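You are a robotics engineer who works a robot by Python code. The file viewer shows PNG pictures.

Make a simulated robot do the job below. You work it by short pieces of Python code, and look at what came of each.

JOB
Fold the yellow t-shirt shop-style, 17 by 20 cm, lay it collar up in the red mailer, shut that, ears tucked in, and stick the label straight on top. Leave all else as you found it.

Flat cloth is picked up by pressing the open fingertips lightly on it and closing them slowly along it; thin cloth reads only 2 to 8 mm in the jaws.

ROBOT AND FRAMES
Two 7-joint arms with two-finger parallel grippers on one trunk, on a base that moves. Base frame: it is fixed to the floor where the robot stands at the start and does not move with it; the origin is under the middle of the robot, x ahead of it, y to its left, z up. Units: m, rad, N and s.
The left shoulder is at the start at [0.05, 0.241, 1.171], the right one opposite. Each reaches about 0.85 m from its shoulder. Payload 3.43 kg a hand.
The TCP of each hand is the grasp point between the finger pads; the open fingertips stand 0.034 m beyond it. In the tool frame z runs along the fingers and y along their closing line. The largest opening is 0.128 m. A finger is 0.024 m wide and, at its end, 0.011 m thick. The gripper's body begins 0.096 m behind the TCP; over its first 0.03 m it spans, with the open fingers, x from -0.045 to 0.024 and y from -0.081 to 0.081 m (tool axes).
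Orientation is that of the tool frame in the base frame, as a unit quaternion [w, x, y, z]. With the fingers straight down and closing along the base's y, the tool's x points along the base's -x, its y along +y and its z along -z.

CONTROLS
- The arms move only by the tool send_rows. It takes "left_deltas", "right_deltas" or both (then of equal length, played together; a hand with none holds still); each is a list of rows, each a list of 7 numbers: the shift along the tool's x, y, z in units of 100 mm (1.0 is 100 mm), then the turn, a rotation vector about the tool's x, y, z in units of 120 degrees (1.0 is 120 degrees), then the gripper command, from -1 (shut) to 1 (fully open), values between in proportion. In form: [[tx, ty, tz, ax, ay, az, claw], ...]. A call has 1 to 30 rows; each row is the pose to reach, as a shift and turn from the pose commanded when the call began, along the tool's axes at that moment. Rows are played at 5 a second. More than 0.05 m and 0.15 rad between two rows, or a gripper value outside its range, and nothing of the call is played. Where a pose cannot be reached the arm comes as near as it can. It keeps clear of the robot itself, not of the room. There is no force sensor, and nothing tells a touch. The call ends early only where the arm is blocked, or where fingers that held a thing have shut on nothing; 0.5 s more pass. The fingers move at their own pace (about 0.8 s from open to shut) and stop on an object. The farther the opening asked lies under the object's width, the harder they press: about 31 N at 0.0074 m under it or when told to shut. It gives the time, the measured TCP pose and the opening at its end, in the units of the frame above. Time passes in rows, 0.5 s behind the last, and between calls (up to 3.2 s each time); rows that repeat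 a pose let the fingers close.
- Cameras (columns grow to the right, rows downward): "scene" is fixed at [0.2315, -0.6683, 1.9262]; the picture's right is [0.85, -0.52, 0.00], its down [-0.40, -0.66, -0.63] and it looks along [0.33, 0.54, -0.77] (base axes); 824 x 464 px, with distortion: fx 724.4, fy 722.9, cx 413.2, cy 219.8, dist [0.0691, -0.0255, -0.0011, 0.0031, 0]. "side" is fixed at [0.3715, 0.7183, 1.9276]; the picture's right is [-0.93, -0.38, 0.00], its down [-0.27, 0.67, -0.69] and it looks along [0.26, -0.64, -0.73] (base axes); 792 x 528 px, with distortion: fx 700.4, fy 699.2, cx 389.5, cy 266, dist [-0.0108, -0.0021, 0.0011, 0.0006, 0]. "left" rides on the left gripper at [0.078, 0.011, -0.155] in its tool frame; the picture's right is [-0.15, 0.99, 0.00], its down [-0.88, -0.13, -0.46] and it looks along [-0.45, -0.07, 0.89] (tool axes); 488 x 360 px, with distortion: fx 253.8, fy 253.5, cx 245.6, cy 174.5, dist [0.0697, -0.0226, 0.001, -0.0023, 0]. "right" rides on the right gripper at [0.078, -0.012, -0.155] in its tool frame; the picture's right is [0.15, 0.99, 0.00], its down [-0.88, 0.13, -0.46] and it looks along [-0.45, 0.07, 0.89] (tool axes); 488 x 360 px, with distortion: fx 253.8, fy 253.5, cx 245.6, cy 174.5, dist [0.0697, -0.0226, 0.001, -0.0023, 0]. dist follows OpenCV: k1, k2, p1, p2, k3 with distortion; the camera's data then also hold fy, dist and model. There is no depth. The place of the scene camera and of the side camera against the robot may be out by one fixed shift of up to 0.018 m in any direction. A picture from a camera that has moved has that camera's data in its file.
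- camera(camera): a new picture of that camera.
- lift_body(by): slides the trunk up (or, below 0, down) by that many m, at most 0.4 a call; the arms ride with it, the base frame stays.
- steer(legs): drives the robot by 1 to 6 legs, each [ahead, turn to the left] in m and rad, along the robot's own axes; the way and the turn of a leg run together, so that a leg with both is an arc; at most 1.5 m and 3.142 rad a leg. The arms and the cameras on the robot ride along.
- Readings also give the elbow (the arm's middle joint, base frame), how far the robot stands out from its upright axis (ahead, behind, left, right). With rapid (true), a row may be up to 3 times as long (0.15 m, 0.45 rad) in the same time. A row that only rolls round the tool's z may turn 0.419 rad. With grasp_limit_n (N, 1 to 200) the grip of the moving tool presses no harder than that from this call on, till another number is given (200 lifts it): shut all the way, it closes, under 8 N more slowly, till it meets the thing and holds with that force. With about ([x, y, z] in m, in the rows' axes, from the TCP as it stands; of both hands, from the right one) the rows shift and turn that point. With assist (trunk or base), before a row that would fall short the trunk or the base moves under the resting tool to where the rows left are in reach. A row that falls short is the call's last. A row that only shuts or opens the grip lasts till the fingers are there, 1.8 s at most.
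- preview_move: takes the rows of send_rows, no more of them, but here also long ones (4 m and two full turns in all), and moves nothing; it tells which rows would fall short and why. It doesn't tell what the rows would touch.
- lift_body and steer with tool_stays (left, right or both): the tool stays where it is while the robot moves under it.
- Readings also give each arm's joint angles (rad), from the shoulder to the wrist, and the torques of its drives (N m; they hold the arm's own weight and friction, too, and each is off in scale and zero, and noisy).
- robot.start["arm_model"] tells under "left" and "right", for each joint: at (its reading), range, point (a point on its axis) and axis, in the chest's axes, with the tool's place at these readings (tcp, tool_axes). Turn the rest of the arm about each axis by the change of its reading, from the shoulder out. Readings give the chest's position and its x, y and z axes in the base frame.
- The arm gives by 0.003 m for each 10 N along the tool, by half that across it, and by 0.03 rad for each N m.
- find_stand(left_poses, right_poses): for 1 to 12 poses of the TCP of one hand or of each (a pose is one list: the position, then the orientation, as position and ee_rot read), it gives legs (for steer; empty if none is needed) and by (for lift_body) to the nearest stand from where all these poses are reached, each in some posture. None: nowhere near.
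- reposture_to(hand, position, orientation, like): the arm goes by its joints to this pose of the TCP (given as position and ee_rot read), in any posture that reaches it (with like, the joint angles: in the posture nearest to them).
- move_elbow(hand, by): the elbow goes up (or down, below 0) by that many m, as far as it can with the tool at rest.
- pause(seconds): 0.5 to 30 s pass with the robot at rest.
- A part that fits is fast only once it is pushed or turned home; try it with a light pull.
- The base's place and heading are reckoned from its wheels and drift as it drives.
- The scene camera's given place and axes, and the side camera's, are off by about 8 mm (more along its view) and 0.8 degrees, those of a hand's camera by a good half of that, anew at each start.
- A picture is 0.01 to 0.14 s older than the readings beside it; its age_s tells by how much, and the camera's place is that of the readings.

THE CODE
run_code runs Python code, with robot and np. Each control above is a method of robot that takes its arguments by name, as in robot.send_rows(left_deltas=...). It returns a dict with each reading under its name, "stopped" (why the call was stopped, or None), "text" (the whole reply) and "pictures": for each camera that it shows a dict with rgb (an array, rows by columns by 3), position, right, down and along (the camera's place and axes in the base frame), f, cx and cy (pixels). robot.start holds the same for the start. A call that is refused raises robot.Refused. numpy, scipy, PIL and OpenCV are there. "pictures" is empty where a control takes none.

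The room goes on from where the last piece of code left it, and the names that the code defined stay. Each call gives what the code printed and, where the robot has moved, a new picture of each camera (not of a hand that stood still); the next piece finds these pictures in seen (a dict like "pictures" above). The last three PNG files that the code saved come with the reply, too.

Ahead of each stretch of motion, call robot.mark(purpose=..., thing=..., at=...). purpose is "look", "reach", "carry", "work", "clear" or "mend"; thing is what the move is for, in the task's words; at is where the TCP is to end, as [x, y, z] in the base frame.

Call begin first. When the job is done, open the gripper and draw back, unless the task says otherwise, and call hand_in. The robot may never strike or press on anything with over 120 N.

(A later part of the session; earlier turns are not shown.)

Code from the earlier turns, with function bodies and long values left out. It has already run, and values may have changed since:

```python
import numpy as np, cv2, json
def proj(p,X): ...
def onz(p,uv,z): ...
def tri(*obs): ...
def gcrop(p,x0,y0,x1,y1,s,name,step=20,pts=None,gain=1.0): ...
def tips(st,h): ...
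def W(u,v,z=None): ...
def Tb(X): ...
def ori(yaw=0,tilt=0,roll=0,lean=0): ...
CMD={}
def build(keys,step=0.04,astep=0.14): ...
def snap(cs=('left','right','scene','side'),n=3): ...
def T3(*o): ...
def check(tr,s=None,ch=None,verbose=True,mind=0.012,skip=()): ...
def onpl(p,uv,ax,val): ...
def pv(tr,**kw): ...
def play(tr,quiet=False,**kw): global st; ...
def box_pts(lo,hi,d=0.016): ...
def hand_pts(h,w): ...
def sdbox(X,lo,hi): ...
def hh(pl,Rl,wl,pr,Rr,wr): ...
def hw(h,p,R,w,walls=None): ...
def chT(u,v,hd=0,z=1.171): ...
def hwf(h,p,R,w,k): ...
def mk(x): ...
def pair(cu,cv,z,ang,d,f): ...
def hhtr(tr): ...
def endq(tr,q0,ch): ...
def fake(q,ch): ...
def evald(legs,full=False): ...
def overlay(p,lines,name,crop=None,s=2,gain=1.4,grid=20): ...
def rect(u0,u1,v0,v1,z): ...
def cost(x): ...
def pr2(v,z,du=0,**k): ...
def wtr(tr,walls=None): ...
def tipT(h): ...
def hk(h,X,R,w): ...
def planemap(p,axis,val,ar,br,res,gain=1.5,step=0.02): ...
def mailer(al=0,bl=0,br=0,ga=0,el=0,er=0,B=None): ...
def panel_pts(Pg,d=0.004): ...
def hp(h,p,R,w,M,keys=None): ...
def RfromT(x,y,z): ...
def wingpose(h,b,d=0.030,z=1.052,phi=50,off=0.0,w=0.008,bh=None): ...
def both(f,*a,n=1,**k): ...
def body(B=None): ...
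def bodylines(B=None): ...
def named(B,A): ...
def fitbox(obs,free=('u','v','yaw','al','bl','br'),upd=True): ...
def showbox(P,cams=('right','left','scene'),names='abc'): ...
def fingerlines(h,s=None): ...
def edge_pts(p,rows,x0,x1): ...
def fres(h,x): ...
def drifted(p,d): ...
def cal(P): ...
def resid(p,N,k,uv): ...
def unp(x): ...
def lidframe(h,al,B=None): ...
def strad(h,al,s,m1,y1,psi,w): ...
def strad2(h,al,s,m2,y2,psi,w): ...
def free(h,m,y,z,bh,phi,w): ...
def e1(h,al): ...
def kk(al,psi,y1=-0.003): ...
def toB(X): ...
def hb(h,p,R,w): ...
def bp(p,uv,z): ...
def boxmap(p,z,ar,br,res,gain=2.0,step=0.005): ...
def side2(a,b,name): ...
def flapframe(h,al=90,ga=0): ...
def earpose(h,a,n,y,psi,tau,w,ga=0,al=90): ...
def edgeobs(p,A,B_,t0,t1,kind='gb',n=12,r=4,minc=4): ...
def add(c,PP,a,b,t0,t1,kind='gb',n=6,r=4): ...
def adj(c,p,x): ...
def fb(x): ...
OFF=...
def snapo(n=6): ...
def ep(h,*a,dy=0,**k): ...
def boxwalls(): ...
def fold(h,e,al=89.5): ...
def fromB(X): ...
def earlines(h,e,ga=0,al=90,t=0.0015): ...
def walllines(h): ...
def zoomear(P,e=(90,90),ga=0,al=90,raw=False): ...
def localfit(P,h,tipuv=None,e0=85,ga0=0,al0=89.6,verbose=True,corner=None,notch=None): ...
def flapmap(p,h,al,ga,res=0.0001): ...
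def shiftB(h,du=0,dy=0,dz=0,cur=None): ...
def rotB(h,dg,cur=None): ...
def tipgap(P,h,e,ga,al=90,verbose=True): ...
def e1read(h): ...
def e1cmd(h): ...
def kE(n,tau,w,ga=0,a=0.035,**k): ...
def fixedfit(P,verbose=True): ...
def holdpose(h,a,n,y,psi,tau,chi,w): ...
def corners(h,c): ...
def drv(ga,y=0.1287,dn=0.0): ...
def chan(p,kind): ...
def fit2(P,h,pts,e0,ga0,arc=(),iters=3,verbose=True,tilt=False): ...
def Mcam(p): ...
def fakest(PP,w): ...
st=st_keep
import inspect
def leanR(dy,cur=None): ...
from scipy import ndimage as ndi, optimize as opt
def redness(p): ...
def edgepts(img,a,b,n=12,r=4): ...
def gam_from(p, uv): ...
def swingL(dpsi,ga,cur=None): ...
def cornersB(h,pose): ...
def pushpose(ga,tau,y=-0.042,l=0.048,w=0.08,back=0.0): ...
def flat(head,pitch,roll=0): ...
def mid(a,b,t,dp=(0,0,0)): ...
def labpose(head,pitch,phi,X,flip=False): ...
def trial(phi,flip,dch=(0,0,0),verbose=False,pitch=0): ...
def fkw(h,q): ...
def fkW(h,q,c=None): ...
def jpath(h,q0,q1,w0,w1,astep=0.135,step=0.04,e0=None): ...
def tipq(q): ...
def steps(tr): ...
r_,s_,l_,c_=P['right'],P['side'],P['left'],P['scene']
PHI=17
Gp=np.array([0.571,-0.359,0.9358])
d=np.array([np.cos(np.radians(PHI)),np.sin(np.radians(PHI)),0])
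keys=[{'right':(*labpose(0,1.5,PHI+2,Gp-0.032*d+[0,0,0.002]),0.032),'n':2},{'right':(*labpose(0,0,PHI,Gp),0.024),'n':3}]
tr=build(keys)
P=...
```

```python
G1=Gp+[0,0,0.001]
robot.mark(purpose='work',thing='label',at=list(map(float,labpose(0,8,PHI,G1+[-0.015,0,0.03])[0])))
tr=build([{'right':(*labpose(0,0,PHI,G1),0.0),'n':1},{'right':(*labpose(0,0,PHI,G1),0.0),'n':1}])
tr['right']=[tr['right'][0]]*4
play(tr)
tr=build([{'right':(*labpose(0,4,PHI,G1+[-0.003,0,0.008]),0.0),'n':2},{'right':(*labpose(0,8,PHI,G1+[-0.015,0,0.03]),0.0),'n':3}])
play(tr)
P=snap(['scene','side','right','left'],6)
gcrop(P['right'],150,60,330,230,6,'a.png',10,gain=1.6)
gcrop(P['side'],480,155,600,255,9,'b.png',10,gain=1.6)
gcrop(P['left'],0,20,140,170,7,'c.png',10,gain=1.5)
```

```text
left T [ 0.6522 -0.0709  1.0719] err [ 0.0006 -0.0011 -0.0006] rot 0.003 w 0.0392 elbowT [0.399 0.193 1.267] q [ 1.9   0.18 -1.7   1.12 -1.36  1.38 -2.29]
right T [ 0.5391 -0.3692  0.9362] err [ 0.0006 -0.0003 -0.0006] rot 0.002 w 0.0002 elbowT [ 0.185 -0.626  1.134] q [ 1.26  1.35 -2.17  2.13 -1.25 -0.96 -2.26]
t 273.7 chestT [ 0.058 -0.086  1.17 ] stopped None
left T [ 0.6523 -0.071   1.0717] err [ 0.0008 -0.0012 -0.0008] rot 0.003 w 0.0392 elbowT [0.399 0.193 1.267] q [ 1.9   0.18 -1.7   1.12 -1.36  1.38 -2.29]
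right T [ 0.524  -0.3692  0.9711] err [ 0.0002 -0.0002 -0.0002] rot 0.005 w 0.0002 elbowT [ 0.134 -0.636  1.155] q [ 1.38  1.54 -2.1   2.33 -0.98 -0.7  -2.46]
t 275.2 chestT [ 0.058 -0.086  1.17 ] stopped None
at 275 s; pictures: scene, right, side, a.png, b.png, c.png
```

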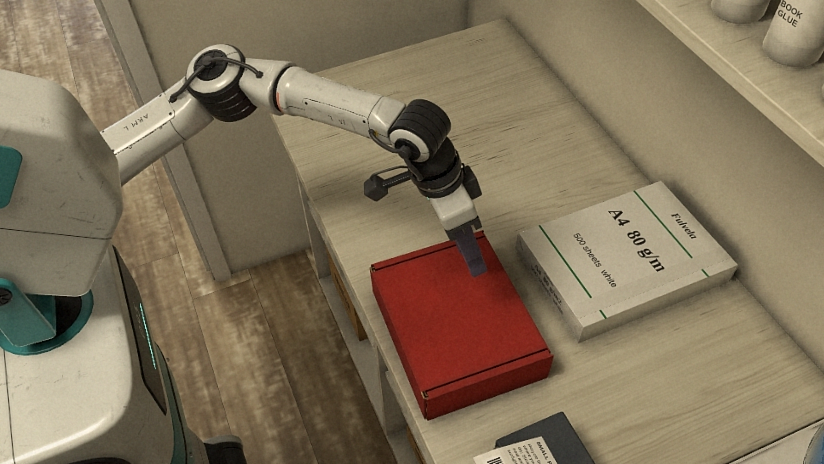

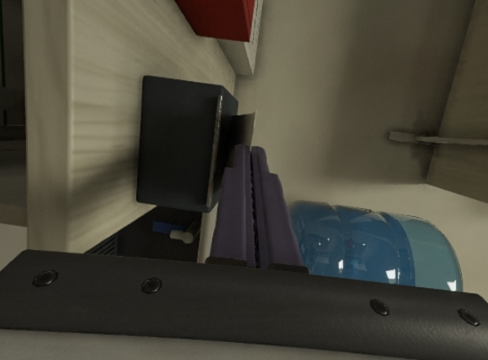

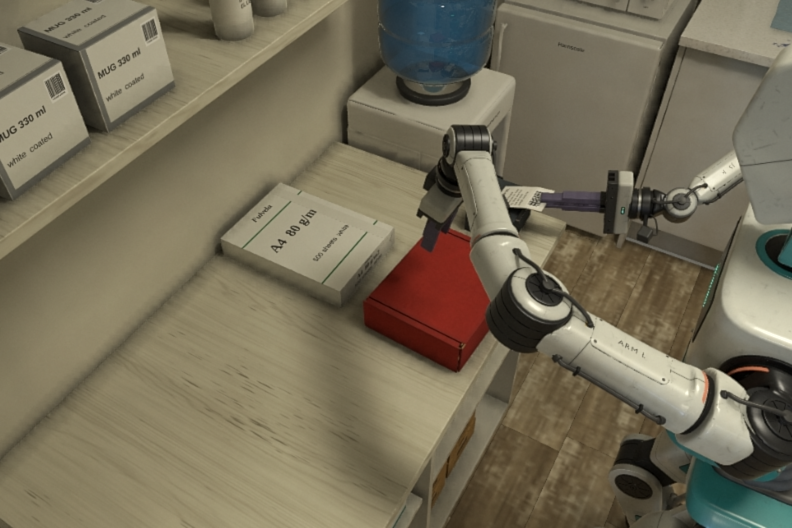

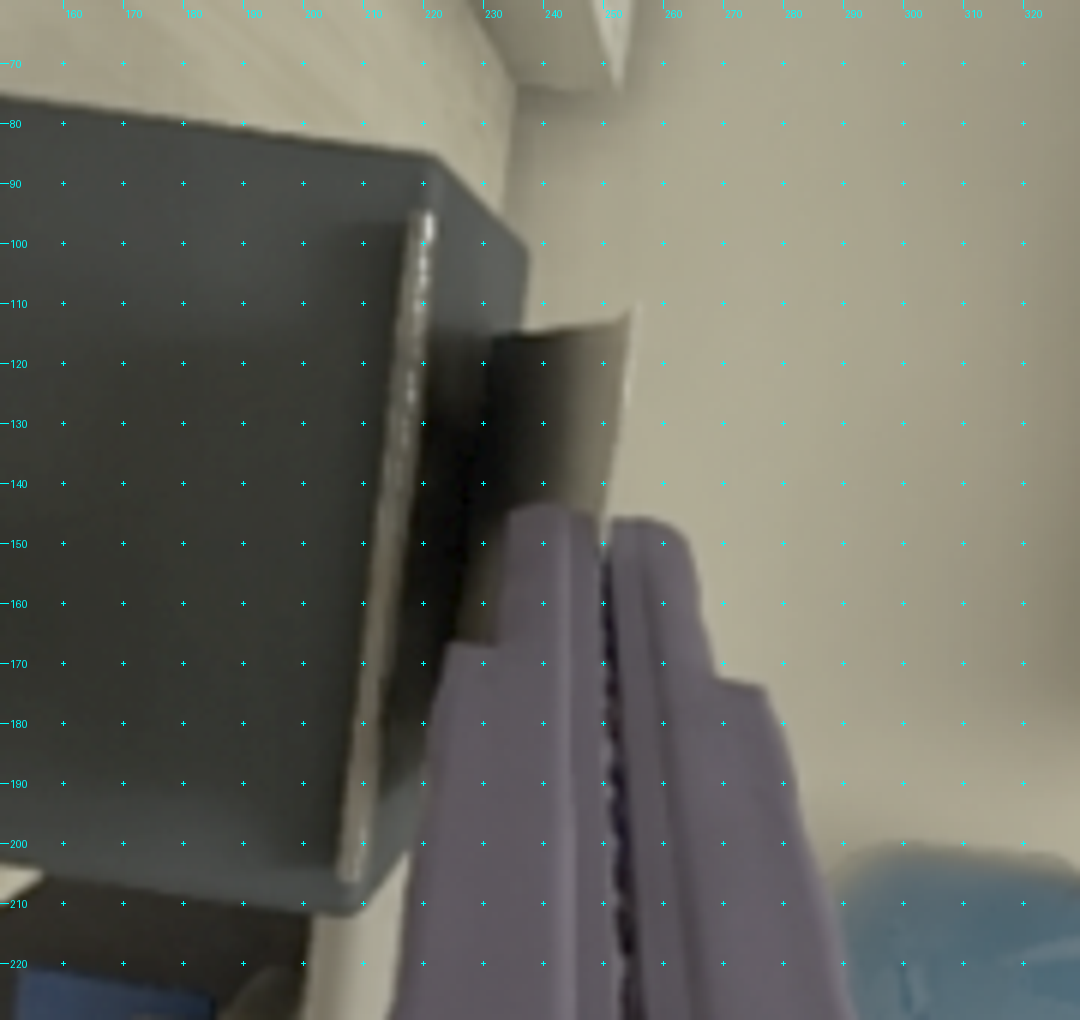

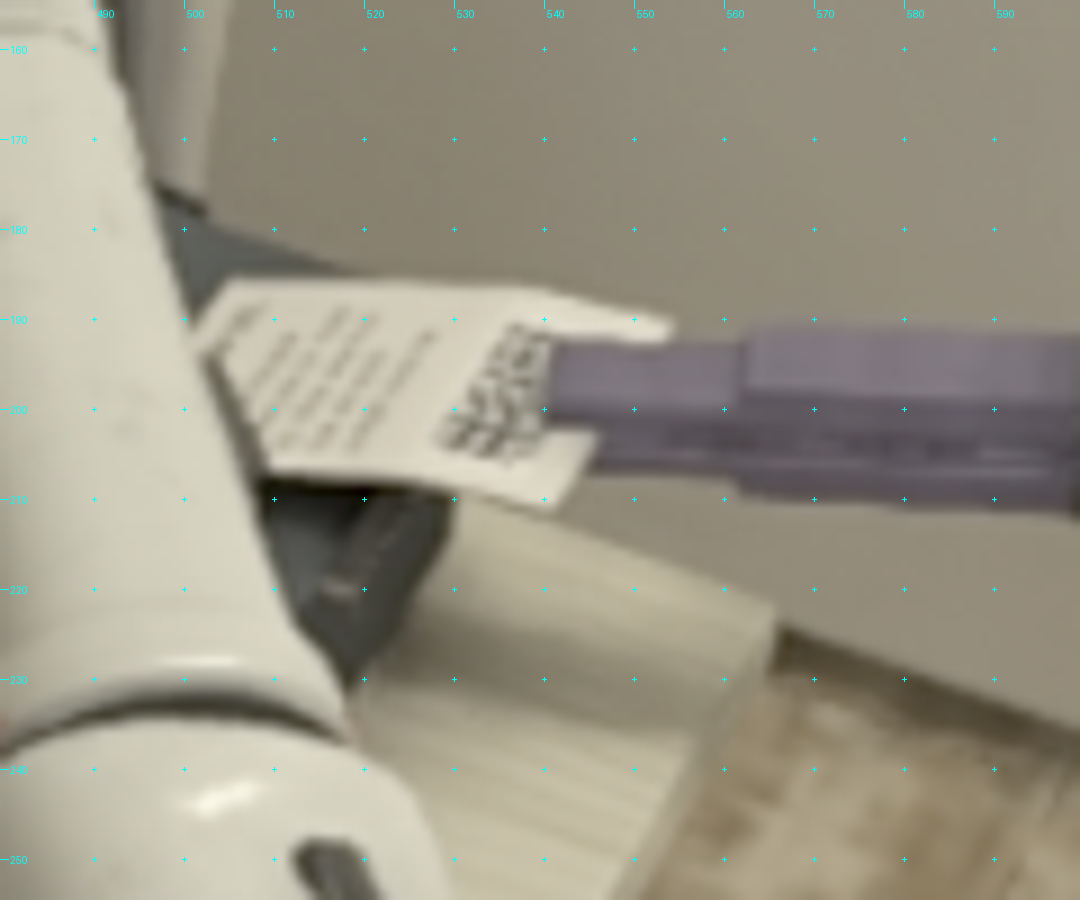

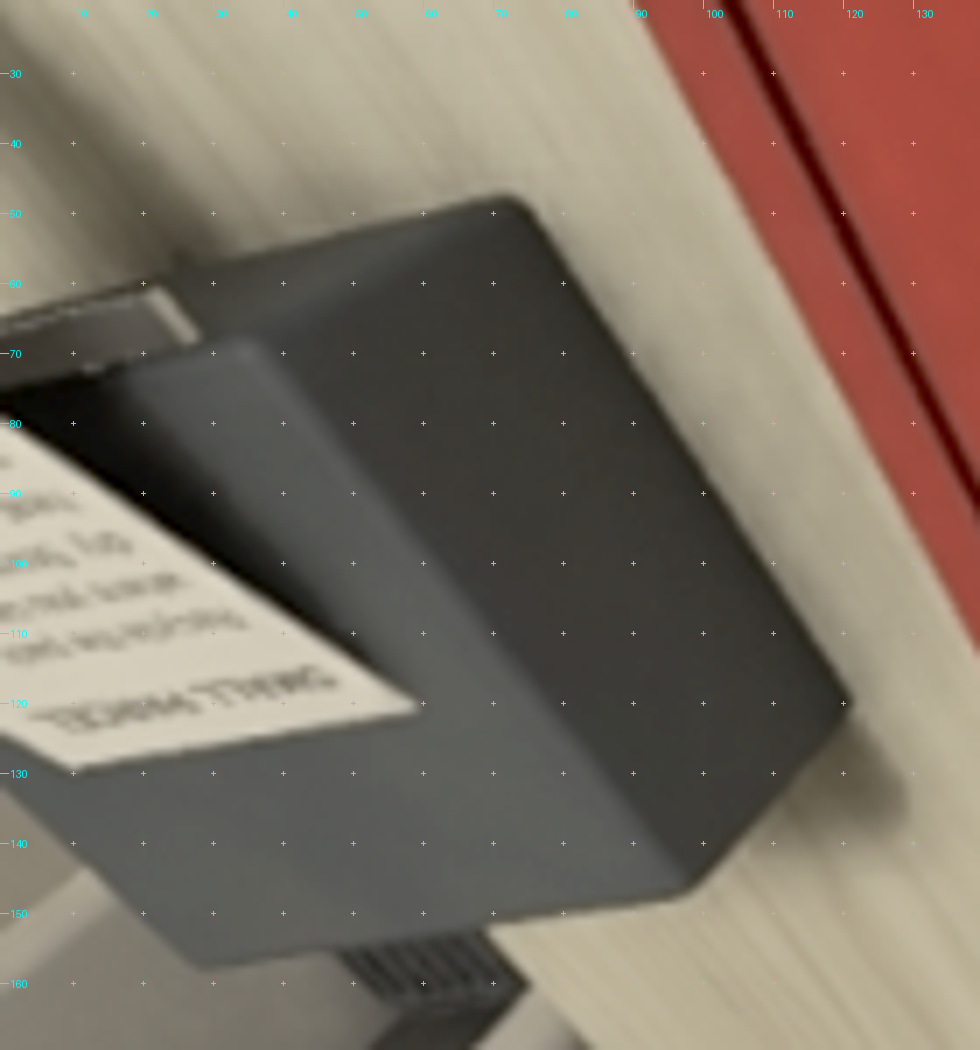

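```python
keys=[{'right':(*labpose(0,3,PHI,(0.560,-0.355,0.995)),0.0),'n':2},{'right':(*labpose(-1,0,PHI,(0.568,-0.315,1.012)),0.0),'n':3}]
tr=build(keys)
if check(tr,skip=('lid','box','table','disp')) and pv(tr):
    robot.mark(purpose='carry',thing='label',at=list(map(float,labpose(-3.5,8,PHI,(0.594,-0.078,0.955))[0])))
    play(tr)
    P=snap(['scene','side','right','left'],6)
    gcrop(P['right'],150,60,330,230,6,'a.png',10,gain=1.6)
    gcrop(P['scene'],430,340,590,464,7,'b.png',10,gain=1.6)
    gcrop(P['left'],0,20,140,170,7,'c.png',10,gain=1.5)
```

```text
right n 5 ikerr 0.0000 {} q [ 1.38  1.38 -2.08  2.39 -0.91 -0.94 -2.61] elbowT [ 0.183 -0.628  1.146]
arm-arm (0.286, 4) OK
left T [ 0.6521 -0.0711  1.072 ] err [ 0.0005 -0.0014 -0.0005] rot 0.003 w 0.0392 elbowT [0.399 0.192 1.267] q [ 1.9   0.18 -1.7   1.12 -1.36  1.38 -2.29]
right T [ 0.5352 -0.3246  1.0113] err [-0.0002 -0.0003 -0.0007] rot 0.006 w 0.0002 elbowT [ 0.183 -0.627  1.144] q [ 1.35  1.38 -2.06  2.39 -0.9  -0.95 -2.61]
t 276.7 chestT [ 0.058 -0.086  1.17 ] stopped None
at 277 s; pictures: scene, right, side, a.png, b.png, c.png
```

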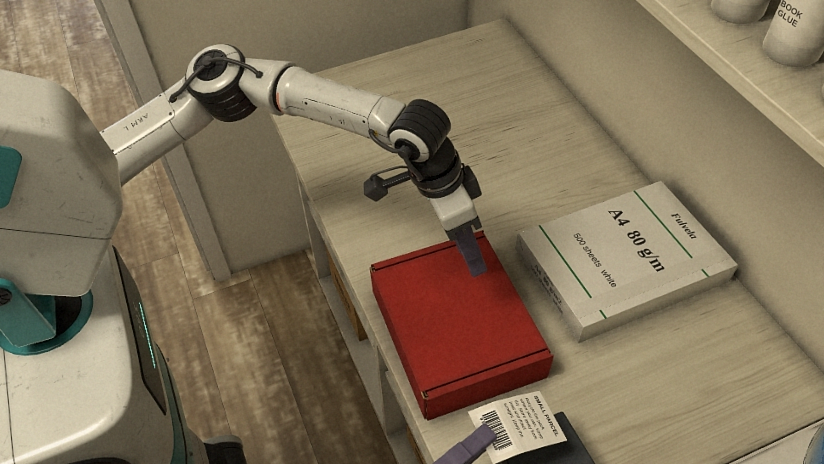

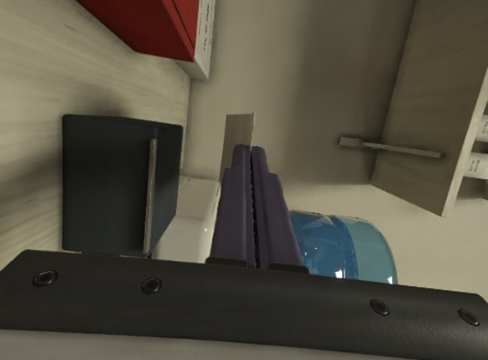

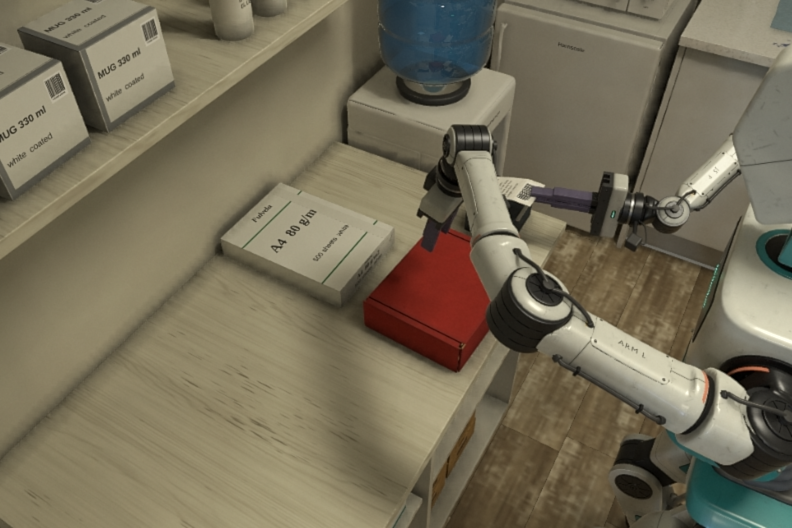

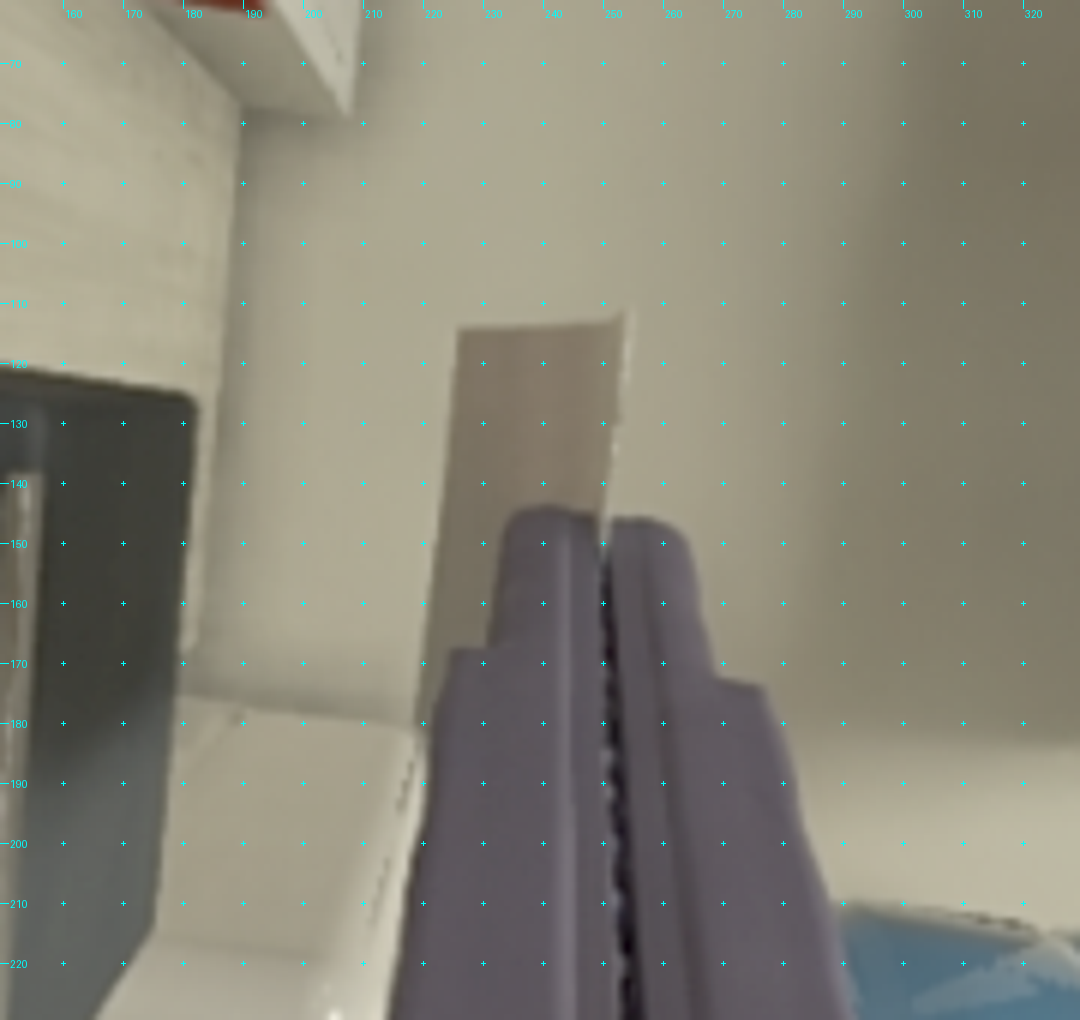

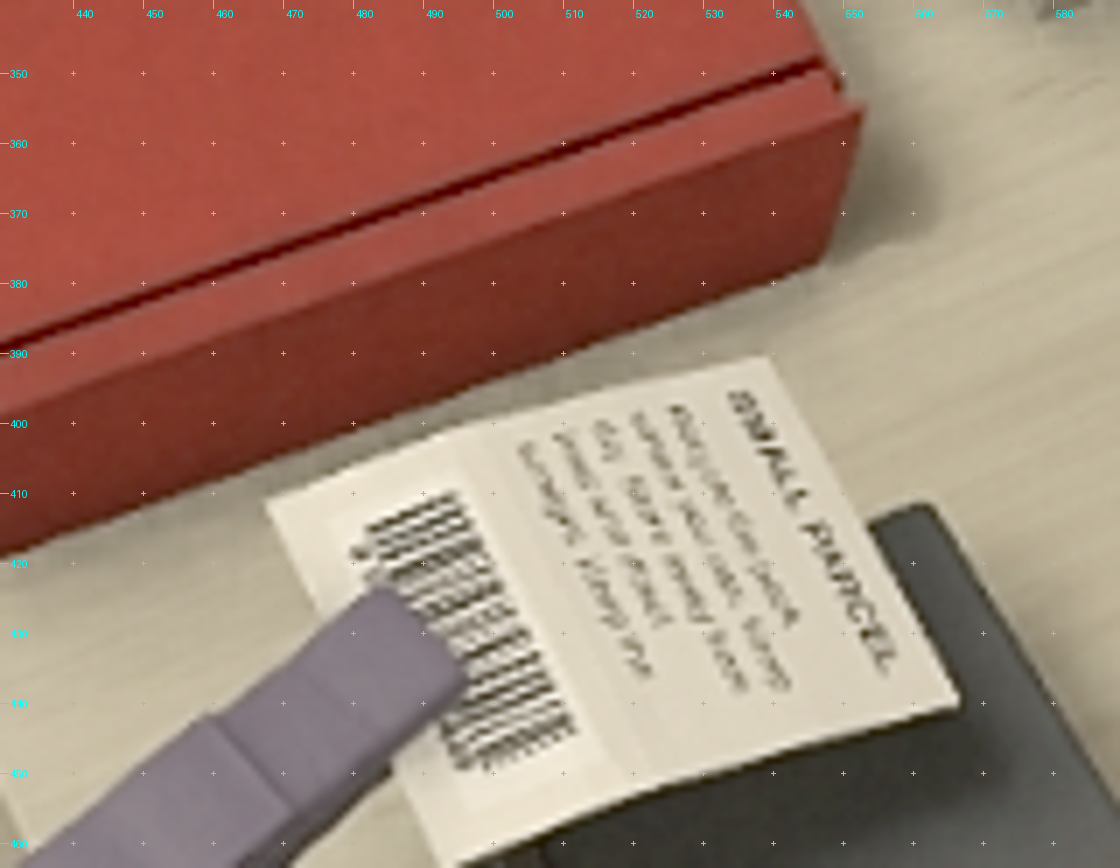

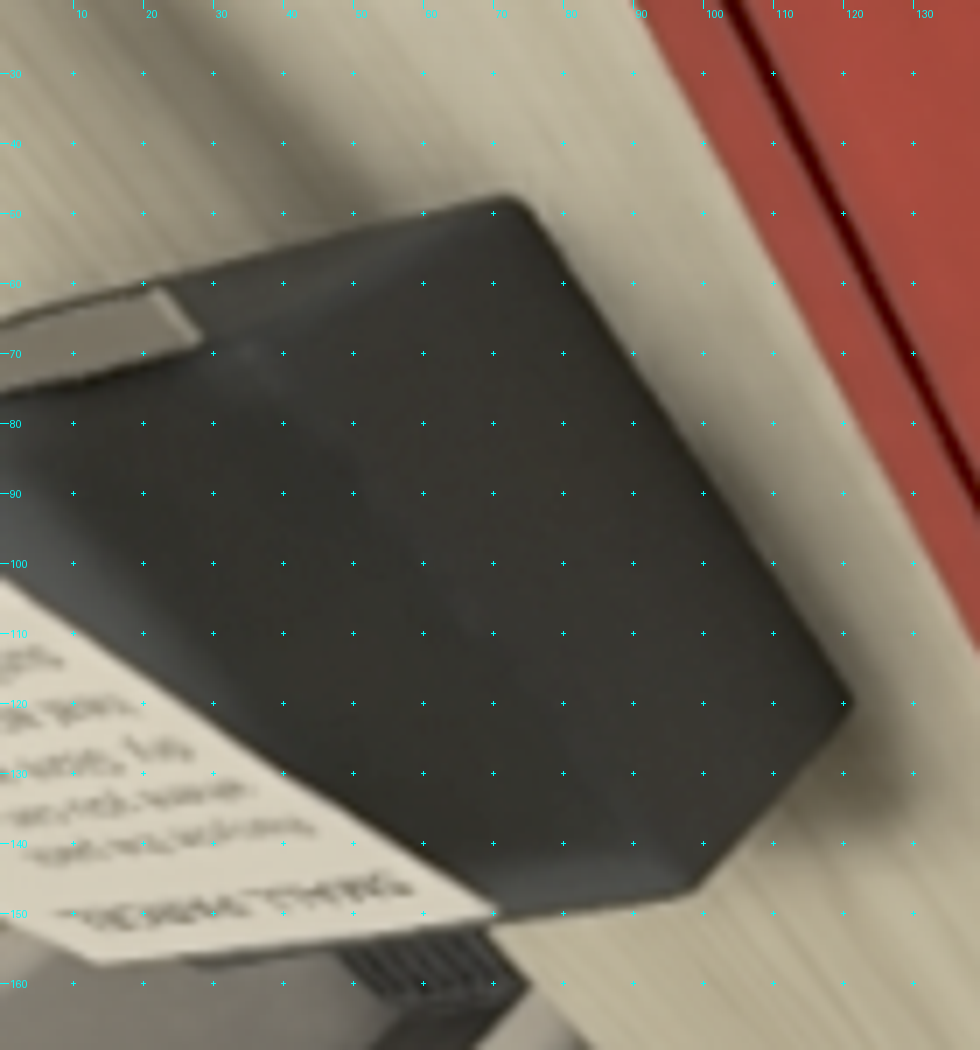

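```python
r_,s_,l_,c_=P['right'],P['side'],P['left'],P['scene']
print('far-left',T3((r_,(225.8,114.3)),(l_,(70.5,149.7))),T3((c_,(539,390.3)),(l_,(70.5,149.7))),T3((r_,(225.8,114.3)),(c_,(539,390.3))))
print('far-right',T3((c_,(567,440.3)),(l_,(13.5,157.5))))
print('near-left',T3((r_,(253.5,111)),(c_,(467.5,411))))
for uv,z in (((467.5,411),1.0115),((494,400.3),1.0115),((494,464),1.0115),((521,452.5),1.0115),((539,390.3),0.985),((567,440.3),0.985)): print('scene',Tb(onz(c_,uv,z)))
print(tipT('right'))
# lid edges in the scene and left cameras
fixedfit(P)
g=l_['rgb'].astype(float)[...,0]
def darkline(p,a,b,n=14,r=4):
    img=p['rgb'].astype(float)[...,0]; a=np.array(a,float);b=np.array(b,float);t=(b-a)/np.linalg.norm(b-a);nn=np.array([-t[1],t[0]]);out=[]
    for s in np.linspace(0,1,n):
        c=a+s*(b-a); d=np.arange(-r,r+.01,.25); pr=np.mean([ndi.map_coordinates(img,[c[1]+d*nn[1]+k*t[1],c[0]+d*nn[0]+k*t[0]],order=1) for k in (-1,0,1)],0)
        g=np.clip(pr.min()+0.5*(min(pr[0],pr[-1])-pr.min())-pr,0,None)+1e-9; out.append(c+nn*(g@d/g.sum()))
    return np.array(out)
def lineT(p,uv,z):
    X=np.array([Tb(onz(p,q,z)) for q in uv])[:,:2]; m=X.mean(0); d=np.linalg.svd(X-m)[2][0]; d*=np.sign(d[np.argmax(abs(d))]); return m,np.degrees(np.arctan2(d[1],d[0])),np.abs((X-m)@[-d[1],d[0]]).max()
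for nm,p,a,b in (('left cam R gap',l_,(97,5),(168,152)),('left cam L gap',l_,(371,5),(354,135)),('scene R gap',c_,(432,391),(543,349)),('scene L gap',c_,(380,267),(445,245))):
    e=darkline(p,a,b); print(nm,lineT(p,e,0.933))
e=edgepts(redness(l_),(225,153.5),(262,151),5); e2=edgepts(redness(l_),(290,148.5),(350,142.5),6); e3=edgepts(redness(l_),(175,158),(195,156.5),4)
print('back edge',lineT(l_,np.vstack([e,e2,e3]),0.933))
```

```text
far-left (array([ 0.6636, -0.2809,  0.9868]), [0.0028, 0.0028]) (array([ 0.6651, -0.2805,  0.9837]), [0.001, 0.001]) (array([ 0.6643, -0.2825,  0.989 ]), [0.0003, 0.0003])
far-right (array([ 0.6635, -0.3571,  0.9832]), [0.0003, 0.0003])
near-left (array([ 0.5545, -0.28  ,  1.012 ]), [0.0014, 0.0014])
scene [ 0.5547 -0.2783  1.0115]
scene [ 0.594  -0.279   1.0115]
scene [ 0.5535 -0.3551  1.0115]
scene [ 0.592  -0.3558  1.0115]
scene [ 0.6657 -0.2807  0.985 ]
scene [ 0.6632 -0.3576  0.985 ]
[ 0.568 -0.315  1.012]
u 0.7371 v -0.0881 yaw -0.0551 tip -1.01 deg med 0.68 46
left cam R gap (array([ 0.6257, -0.1996]), np.float64(-3.3309847884733474), np.float64(8.086156609604116e-05))
left cam L gap (array([0.662 , 0.0315]), np.float64(-3.242855642522267), np.float64(5.353830736551963e-05))
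scene R gap (array([ 0.6312, -0.2   ]), np.float64(-3.1353243839977223), np.float64(9.618679787224825e-05))
scene L gap (array([0.6127, 0.0356]), np.float64(-3.0769152404091433), np.float64(0.00010445375556698864))
back edge (array([ 0.7368, -0.0895]), np.float64(86.40096273258699), np.float64(0.0003652131102627769))
at 277 s; pictures: none, as the robot has not moved
```

```python
HD=-3.2; LC=np.array([0.633,-0.083]); ZL=0.934
eu=np.array([np.cos(np.radians(HD)),np.sin(np.radians(HD))]); ev=np.array([-eu[1],eu[0]])
def lp(back,h,pitch=8,w=0.0,dv=0.0015):
    X=LC+eu*(0.057-back)+ev*dv; return (*labpose(HD,pitch,PHI,(X[0],X[1],ZL+h)),w)
hov=lp(0.0912,0.05)
keys=[{'right':(*labpose(-2,3,PHI,(0.585,-0.20,1.008)),0.0),'n':4},{'right':(*labpose(-3,6.5,PHI,(0.596,-0.105,0.997)),0.0),'n':4},{'right':hov,'n':2}]
tr=build(keys); trf=build(keys+[{'right':lp(0.0954,0.021)},{'right':lp(0.0954,0.021,w=0.014)},{'right':lp(0.15,0.028,w=0.014)}])
def mailbox(h,p,R,w):
    X=toB(Tb(p+R.apply(hand_pts(h,max(w,0.001))))); return round(float(sdbox(X,np.array([-0.209,-0.13,0.86]),np.array([0.002,0.13,ZL])).min()),4)
print([mailbox('right',*x) for x in trf['right']]); print(hhtr(dict(trf,left=[CMD['left']]*len(trf['right']))))
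if check(trf,skip=('lid','box','table','disp')) and pv(trf):
    play(tr)
    P=snap(['scene','side','right','left'],6)
    gcrop(P['left'],60,0,420,200,4,'a.png',20,gain=1.4)
    gcrop(P['scene'],360,220,570,430,5,'b.png',20,gain=1.4)
```

```text
[0.0947, 0.0756, 0.0613, 0.0578, 0.0552, 0.0528, 0.0504, 0.048, 0.0418, 0.0356, 0.0066, 0.0002, 0.0037, 0.0097]
(np.float64(0.055), 7)
right n 14 ikerr 0.0000 {} q [ 1.18  0.37 -1.92  2.22 -0.44 -1.7  -2.94] elbowT [ 0.38 -0.42  1.05]
arm-arm (0.121, 9) OK
left T [ 0.6524 -0.0707  1.0718] err [ 0.0008 -0.001  -0.0007] rot 0.003 w 0.0392 elbowT [0.399 0.192 1.267] q [ 1.9   0.18 -1.7   1.12 -1.36  1.38 -2.29]
right T [ 0.5664 -0.0877  0.9886] err [0.0002 0.     0.0001] rot 0.003 w 0.0002 elbowT [ 0.401 -0.42   1.121] q [ 1.43  0.37 -1.99  2.13 -0.24 -1.57 -2.78]
t 279.2 chestT [ 0.058 -0.086  1.17 ] stopped None
at 279 s; pictures: scene, right, side, a.png, b.png
```

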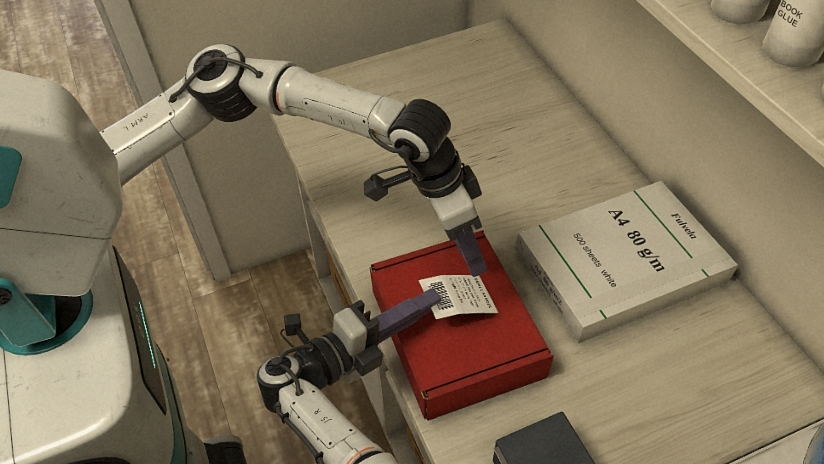

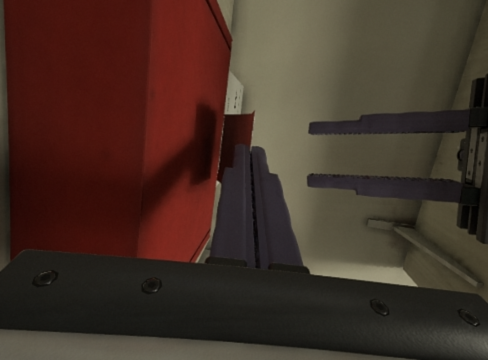

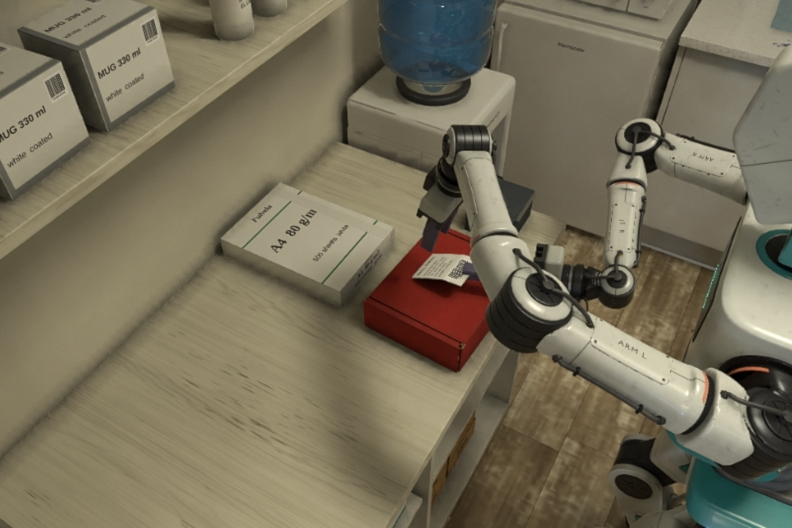

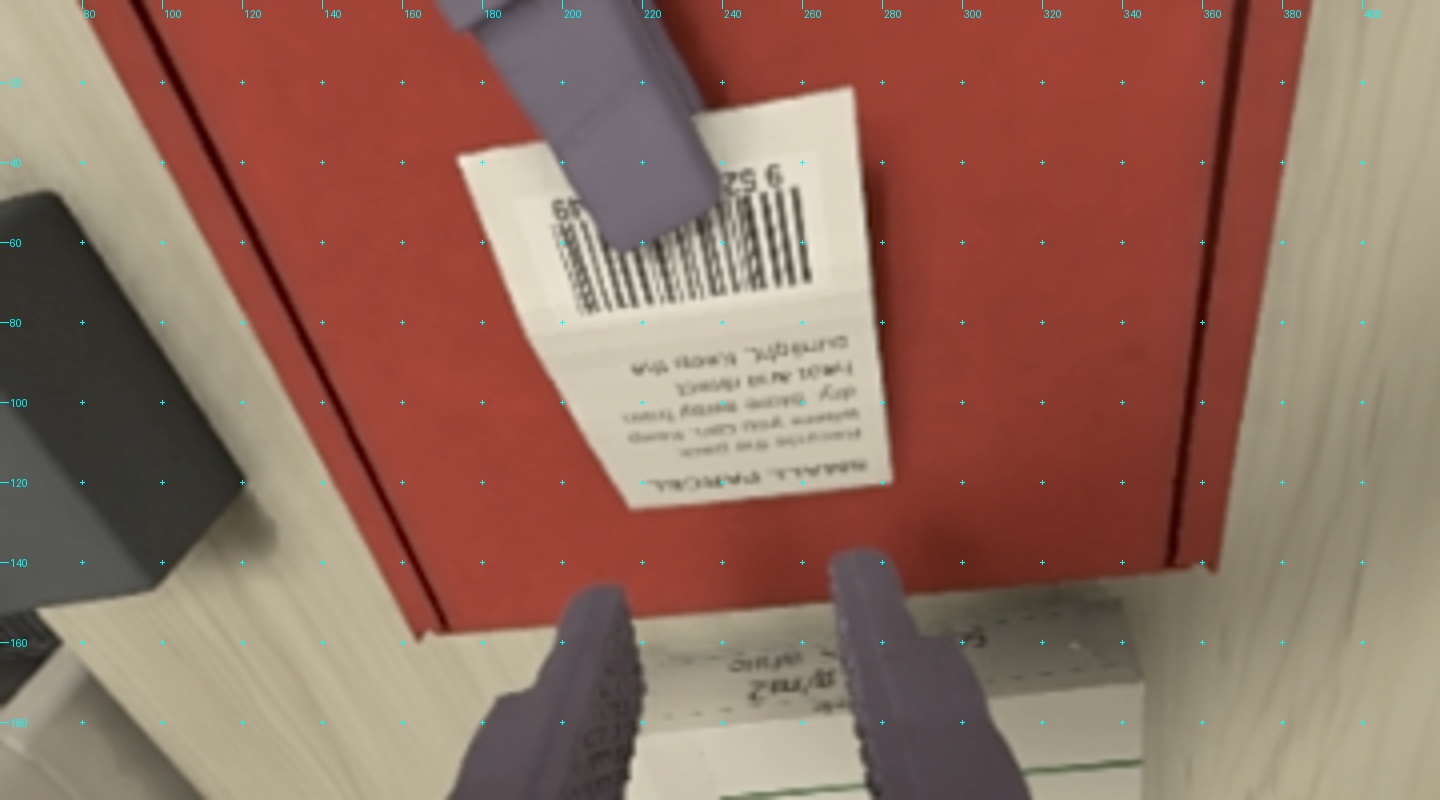

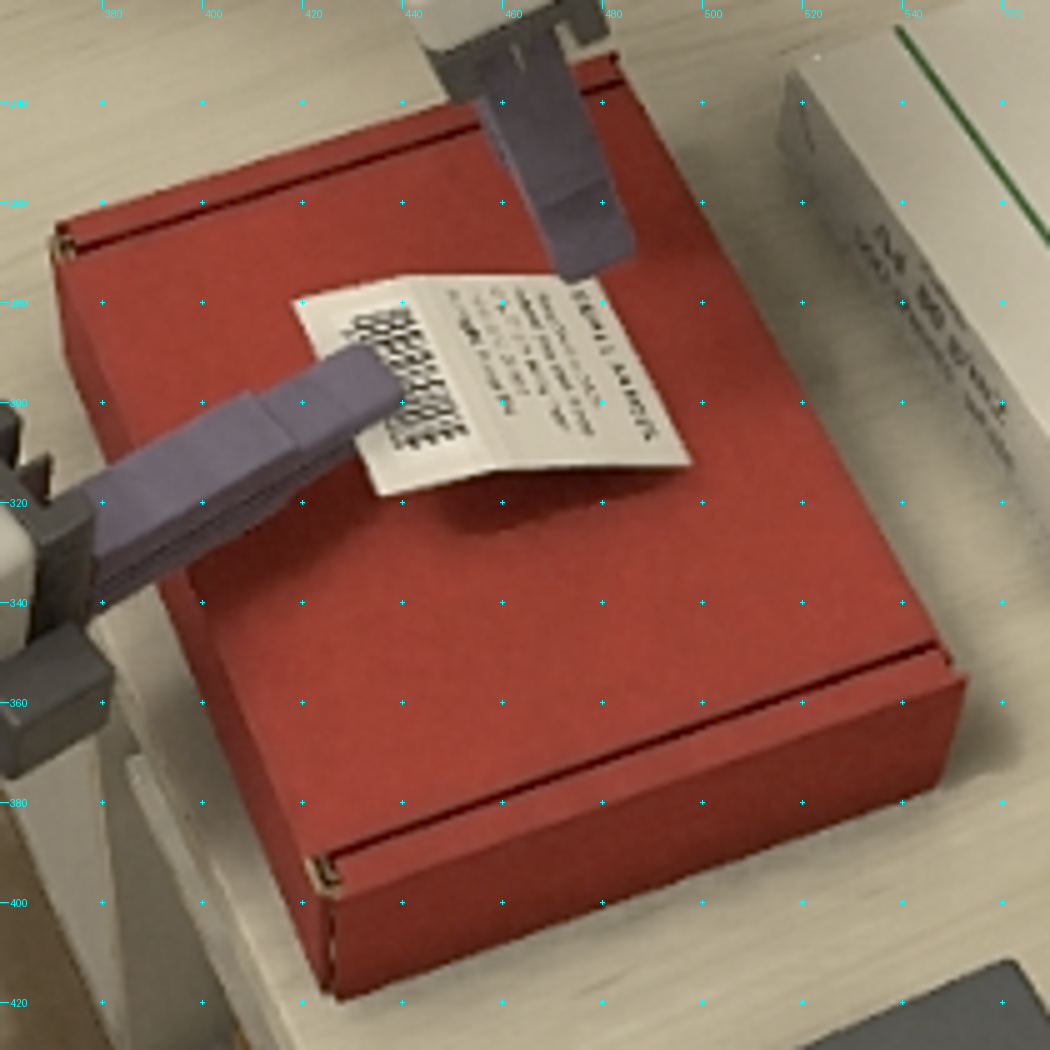

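```python
r_,s_,l_,c_=P['right'],P['side'],P['left'],P['scene']
def toL(X): X=np.array(X); return np.r_[(X[:2]-LC)@eu,(X[:2]-LC)@ev,X[2]-ZL].round(4)
C={}
for nm,a,b in (('nr',(174,38.3),(435.3,318.7)),('nl',(272.5,20.7),(417.8,279.5)),('fr',(217,126.5),(497.5,312.3)),('fl',(282.3,119.8),(478.5,274.5))):
    X,e=T3((l_,a),(c_,b)); C[nm]=X; print(nm,toL(X),e)
gr=l_['rgb'].astype(float)[...,1]
e=edgepts(gr,(222,126),(278,120.3),10,3); print('far edge',lineT(l_,e,(C['fr'][2]+C['fl'][2])/2))
e=np.vstack([edgepts(gr,(178,37.6),(190,35.5),4,3),edgepts(gr,(240,26.7),(268,21.6),6,3)]); print('near edge',lineT(l_,e,(C['nr'][2]+C['nl'][2])/2))
print('left tips',[toL(Tb(x)) for x in tips(st,'left')])
```

```text
nr [-0.0482 -0.0365  0.0506] [0.0, 0.0]
nl [-0.0481  0.0387  0.052 ] [0.0002, 0.0002]
fr [ 0.0564 -0.0379  0.0098] [0.0007, 0.0007]
fl [0.0569 0.0378 0.0112] [0.0013, 0.0013]
far edge (array([ 0.689 , -0.0853]), np.float64(86.023943677525), np.float64(0.0005997966099398019))
near edge (array([ 0.5853, -0.0764]), np.float64(86.39961920237263), np.float64(0.00011764543736421718))
left tips [array([ 0.0381, -0.0109,  0.1109]), array([ 0.0149, -0.0107,  0.1048]), array([0.0397, 0.028 , 0.1057]), array([0.0165, 0.0281, 0.0996])]
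at 279 s; pictures: none, as the robot has not moved
```

```python
RP=ori(HD,12)
def press(a,hz,w=0.036,y=0.0):
    X=LC+eu*a+ev*y; return (W(X[0],X[1],ZL+hz)-W(*OFF['left'])*0.5-RP.apply([0.012,0,0.034]),RP,w)
la=press(0.038,0.040)
rs=[lp(0.0912,0.0445),lp(0.0914,0.039),lp(0.0937,0.0335),lp(0.0955,0.028),lp(0.0948,0.022)]
keys=[{'right':r,'left':mid(CMD['left'],la,(i+1)/5),'n':1} for i,r in enumerate(rs)]
tr=build(keys); trf=build(keys+[{'left':press(0.038,-0.004)}]); print(hhtr(trf))
if check(trf,skip=('lid','box','table','disp')) and pv(trf):
    play(tr)
    P=snap(['scene','side','right','left'],6)
    gcrop(P['left'],60,0,420,220,4,'a.png',20,gain=1.4)
    gcrop(P['right'],170,60,330,220,6,'b.png',10,gain=2.0)
```

```text
(np.float64(0.058), 0)
left n 7 ikerr 0.0000 {} q [ 1.73 -0.03 -1.82  0.85 -1.43  1.34 -2.33] elbowT [0.413 0.128 1.215]
right n 7 ikerr 0.0001 {} q [ 1.38  0.35 -2.04  2.09 -0.3  -1.57 -2.74] elbowT [ 0.399 -0.415  1.104]
arm-arm (0.073, 6) OK
left T [ 0.6755 -0.0872  1.0099] err [ 0.0006 -0.0011  0.0001] rot 0.003 w 0.0362 elbowT [0.409 0.123 1.234] q [ 1.79 -0.04 -1.78  0.81 -1.4   1.42 -2.36]
right T [ 0.5628 -0.088   0.9607] err [ 0.0002 -0.0005  0.0002] rot 0.004 w 0.0002 elbowT [ 0.399 -0.417  1.104] q [ 1.38  0.35 -2.04  2.09 -0.3  -1.57 -2.74]
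t 281.3 chestT [ 0.058 -0.086  1.17 ] stopped None
at 281 s; pictures: scene, right, left, side, a.png, b.png
```

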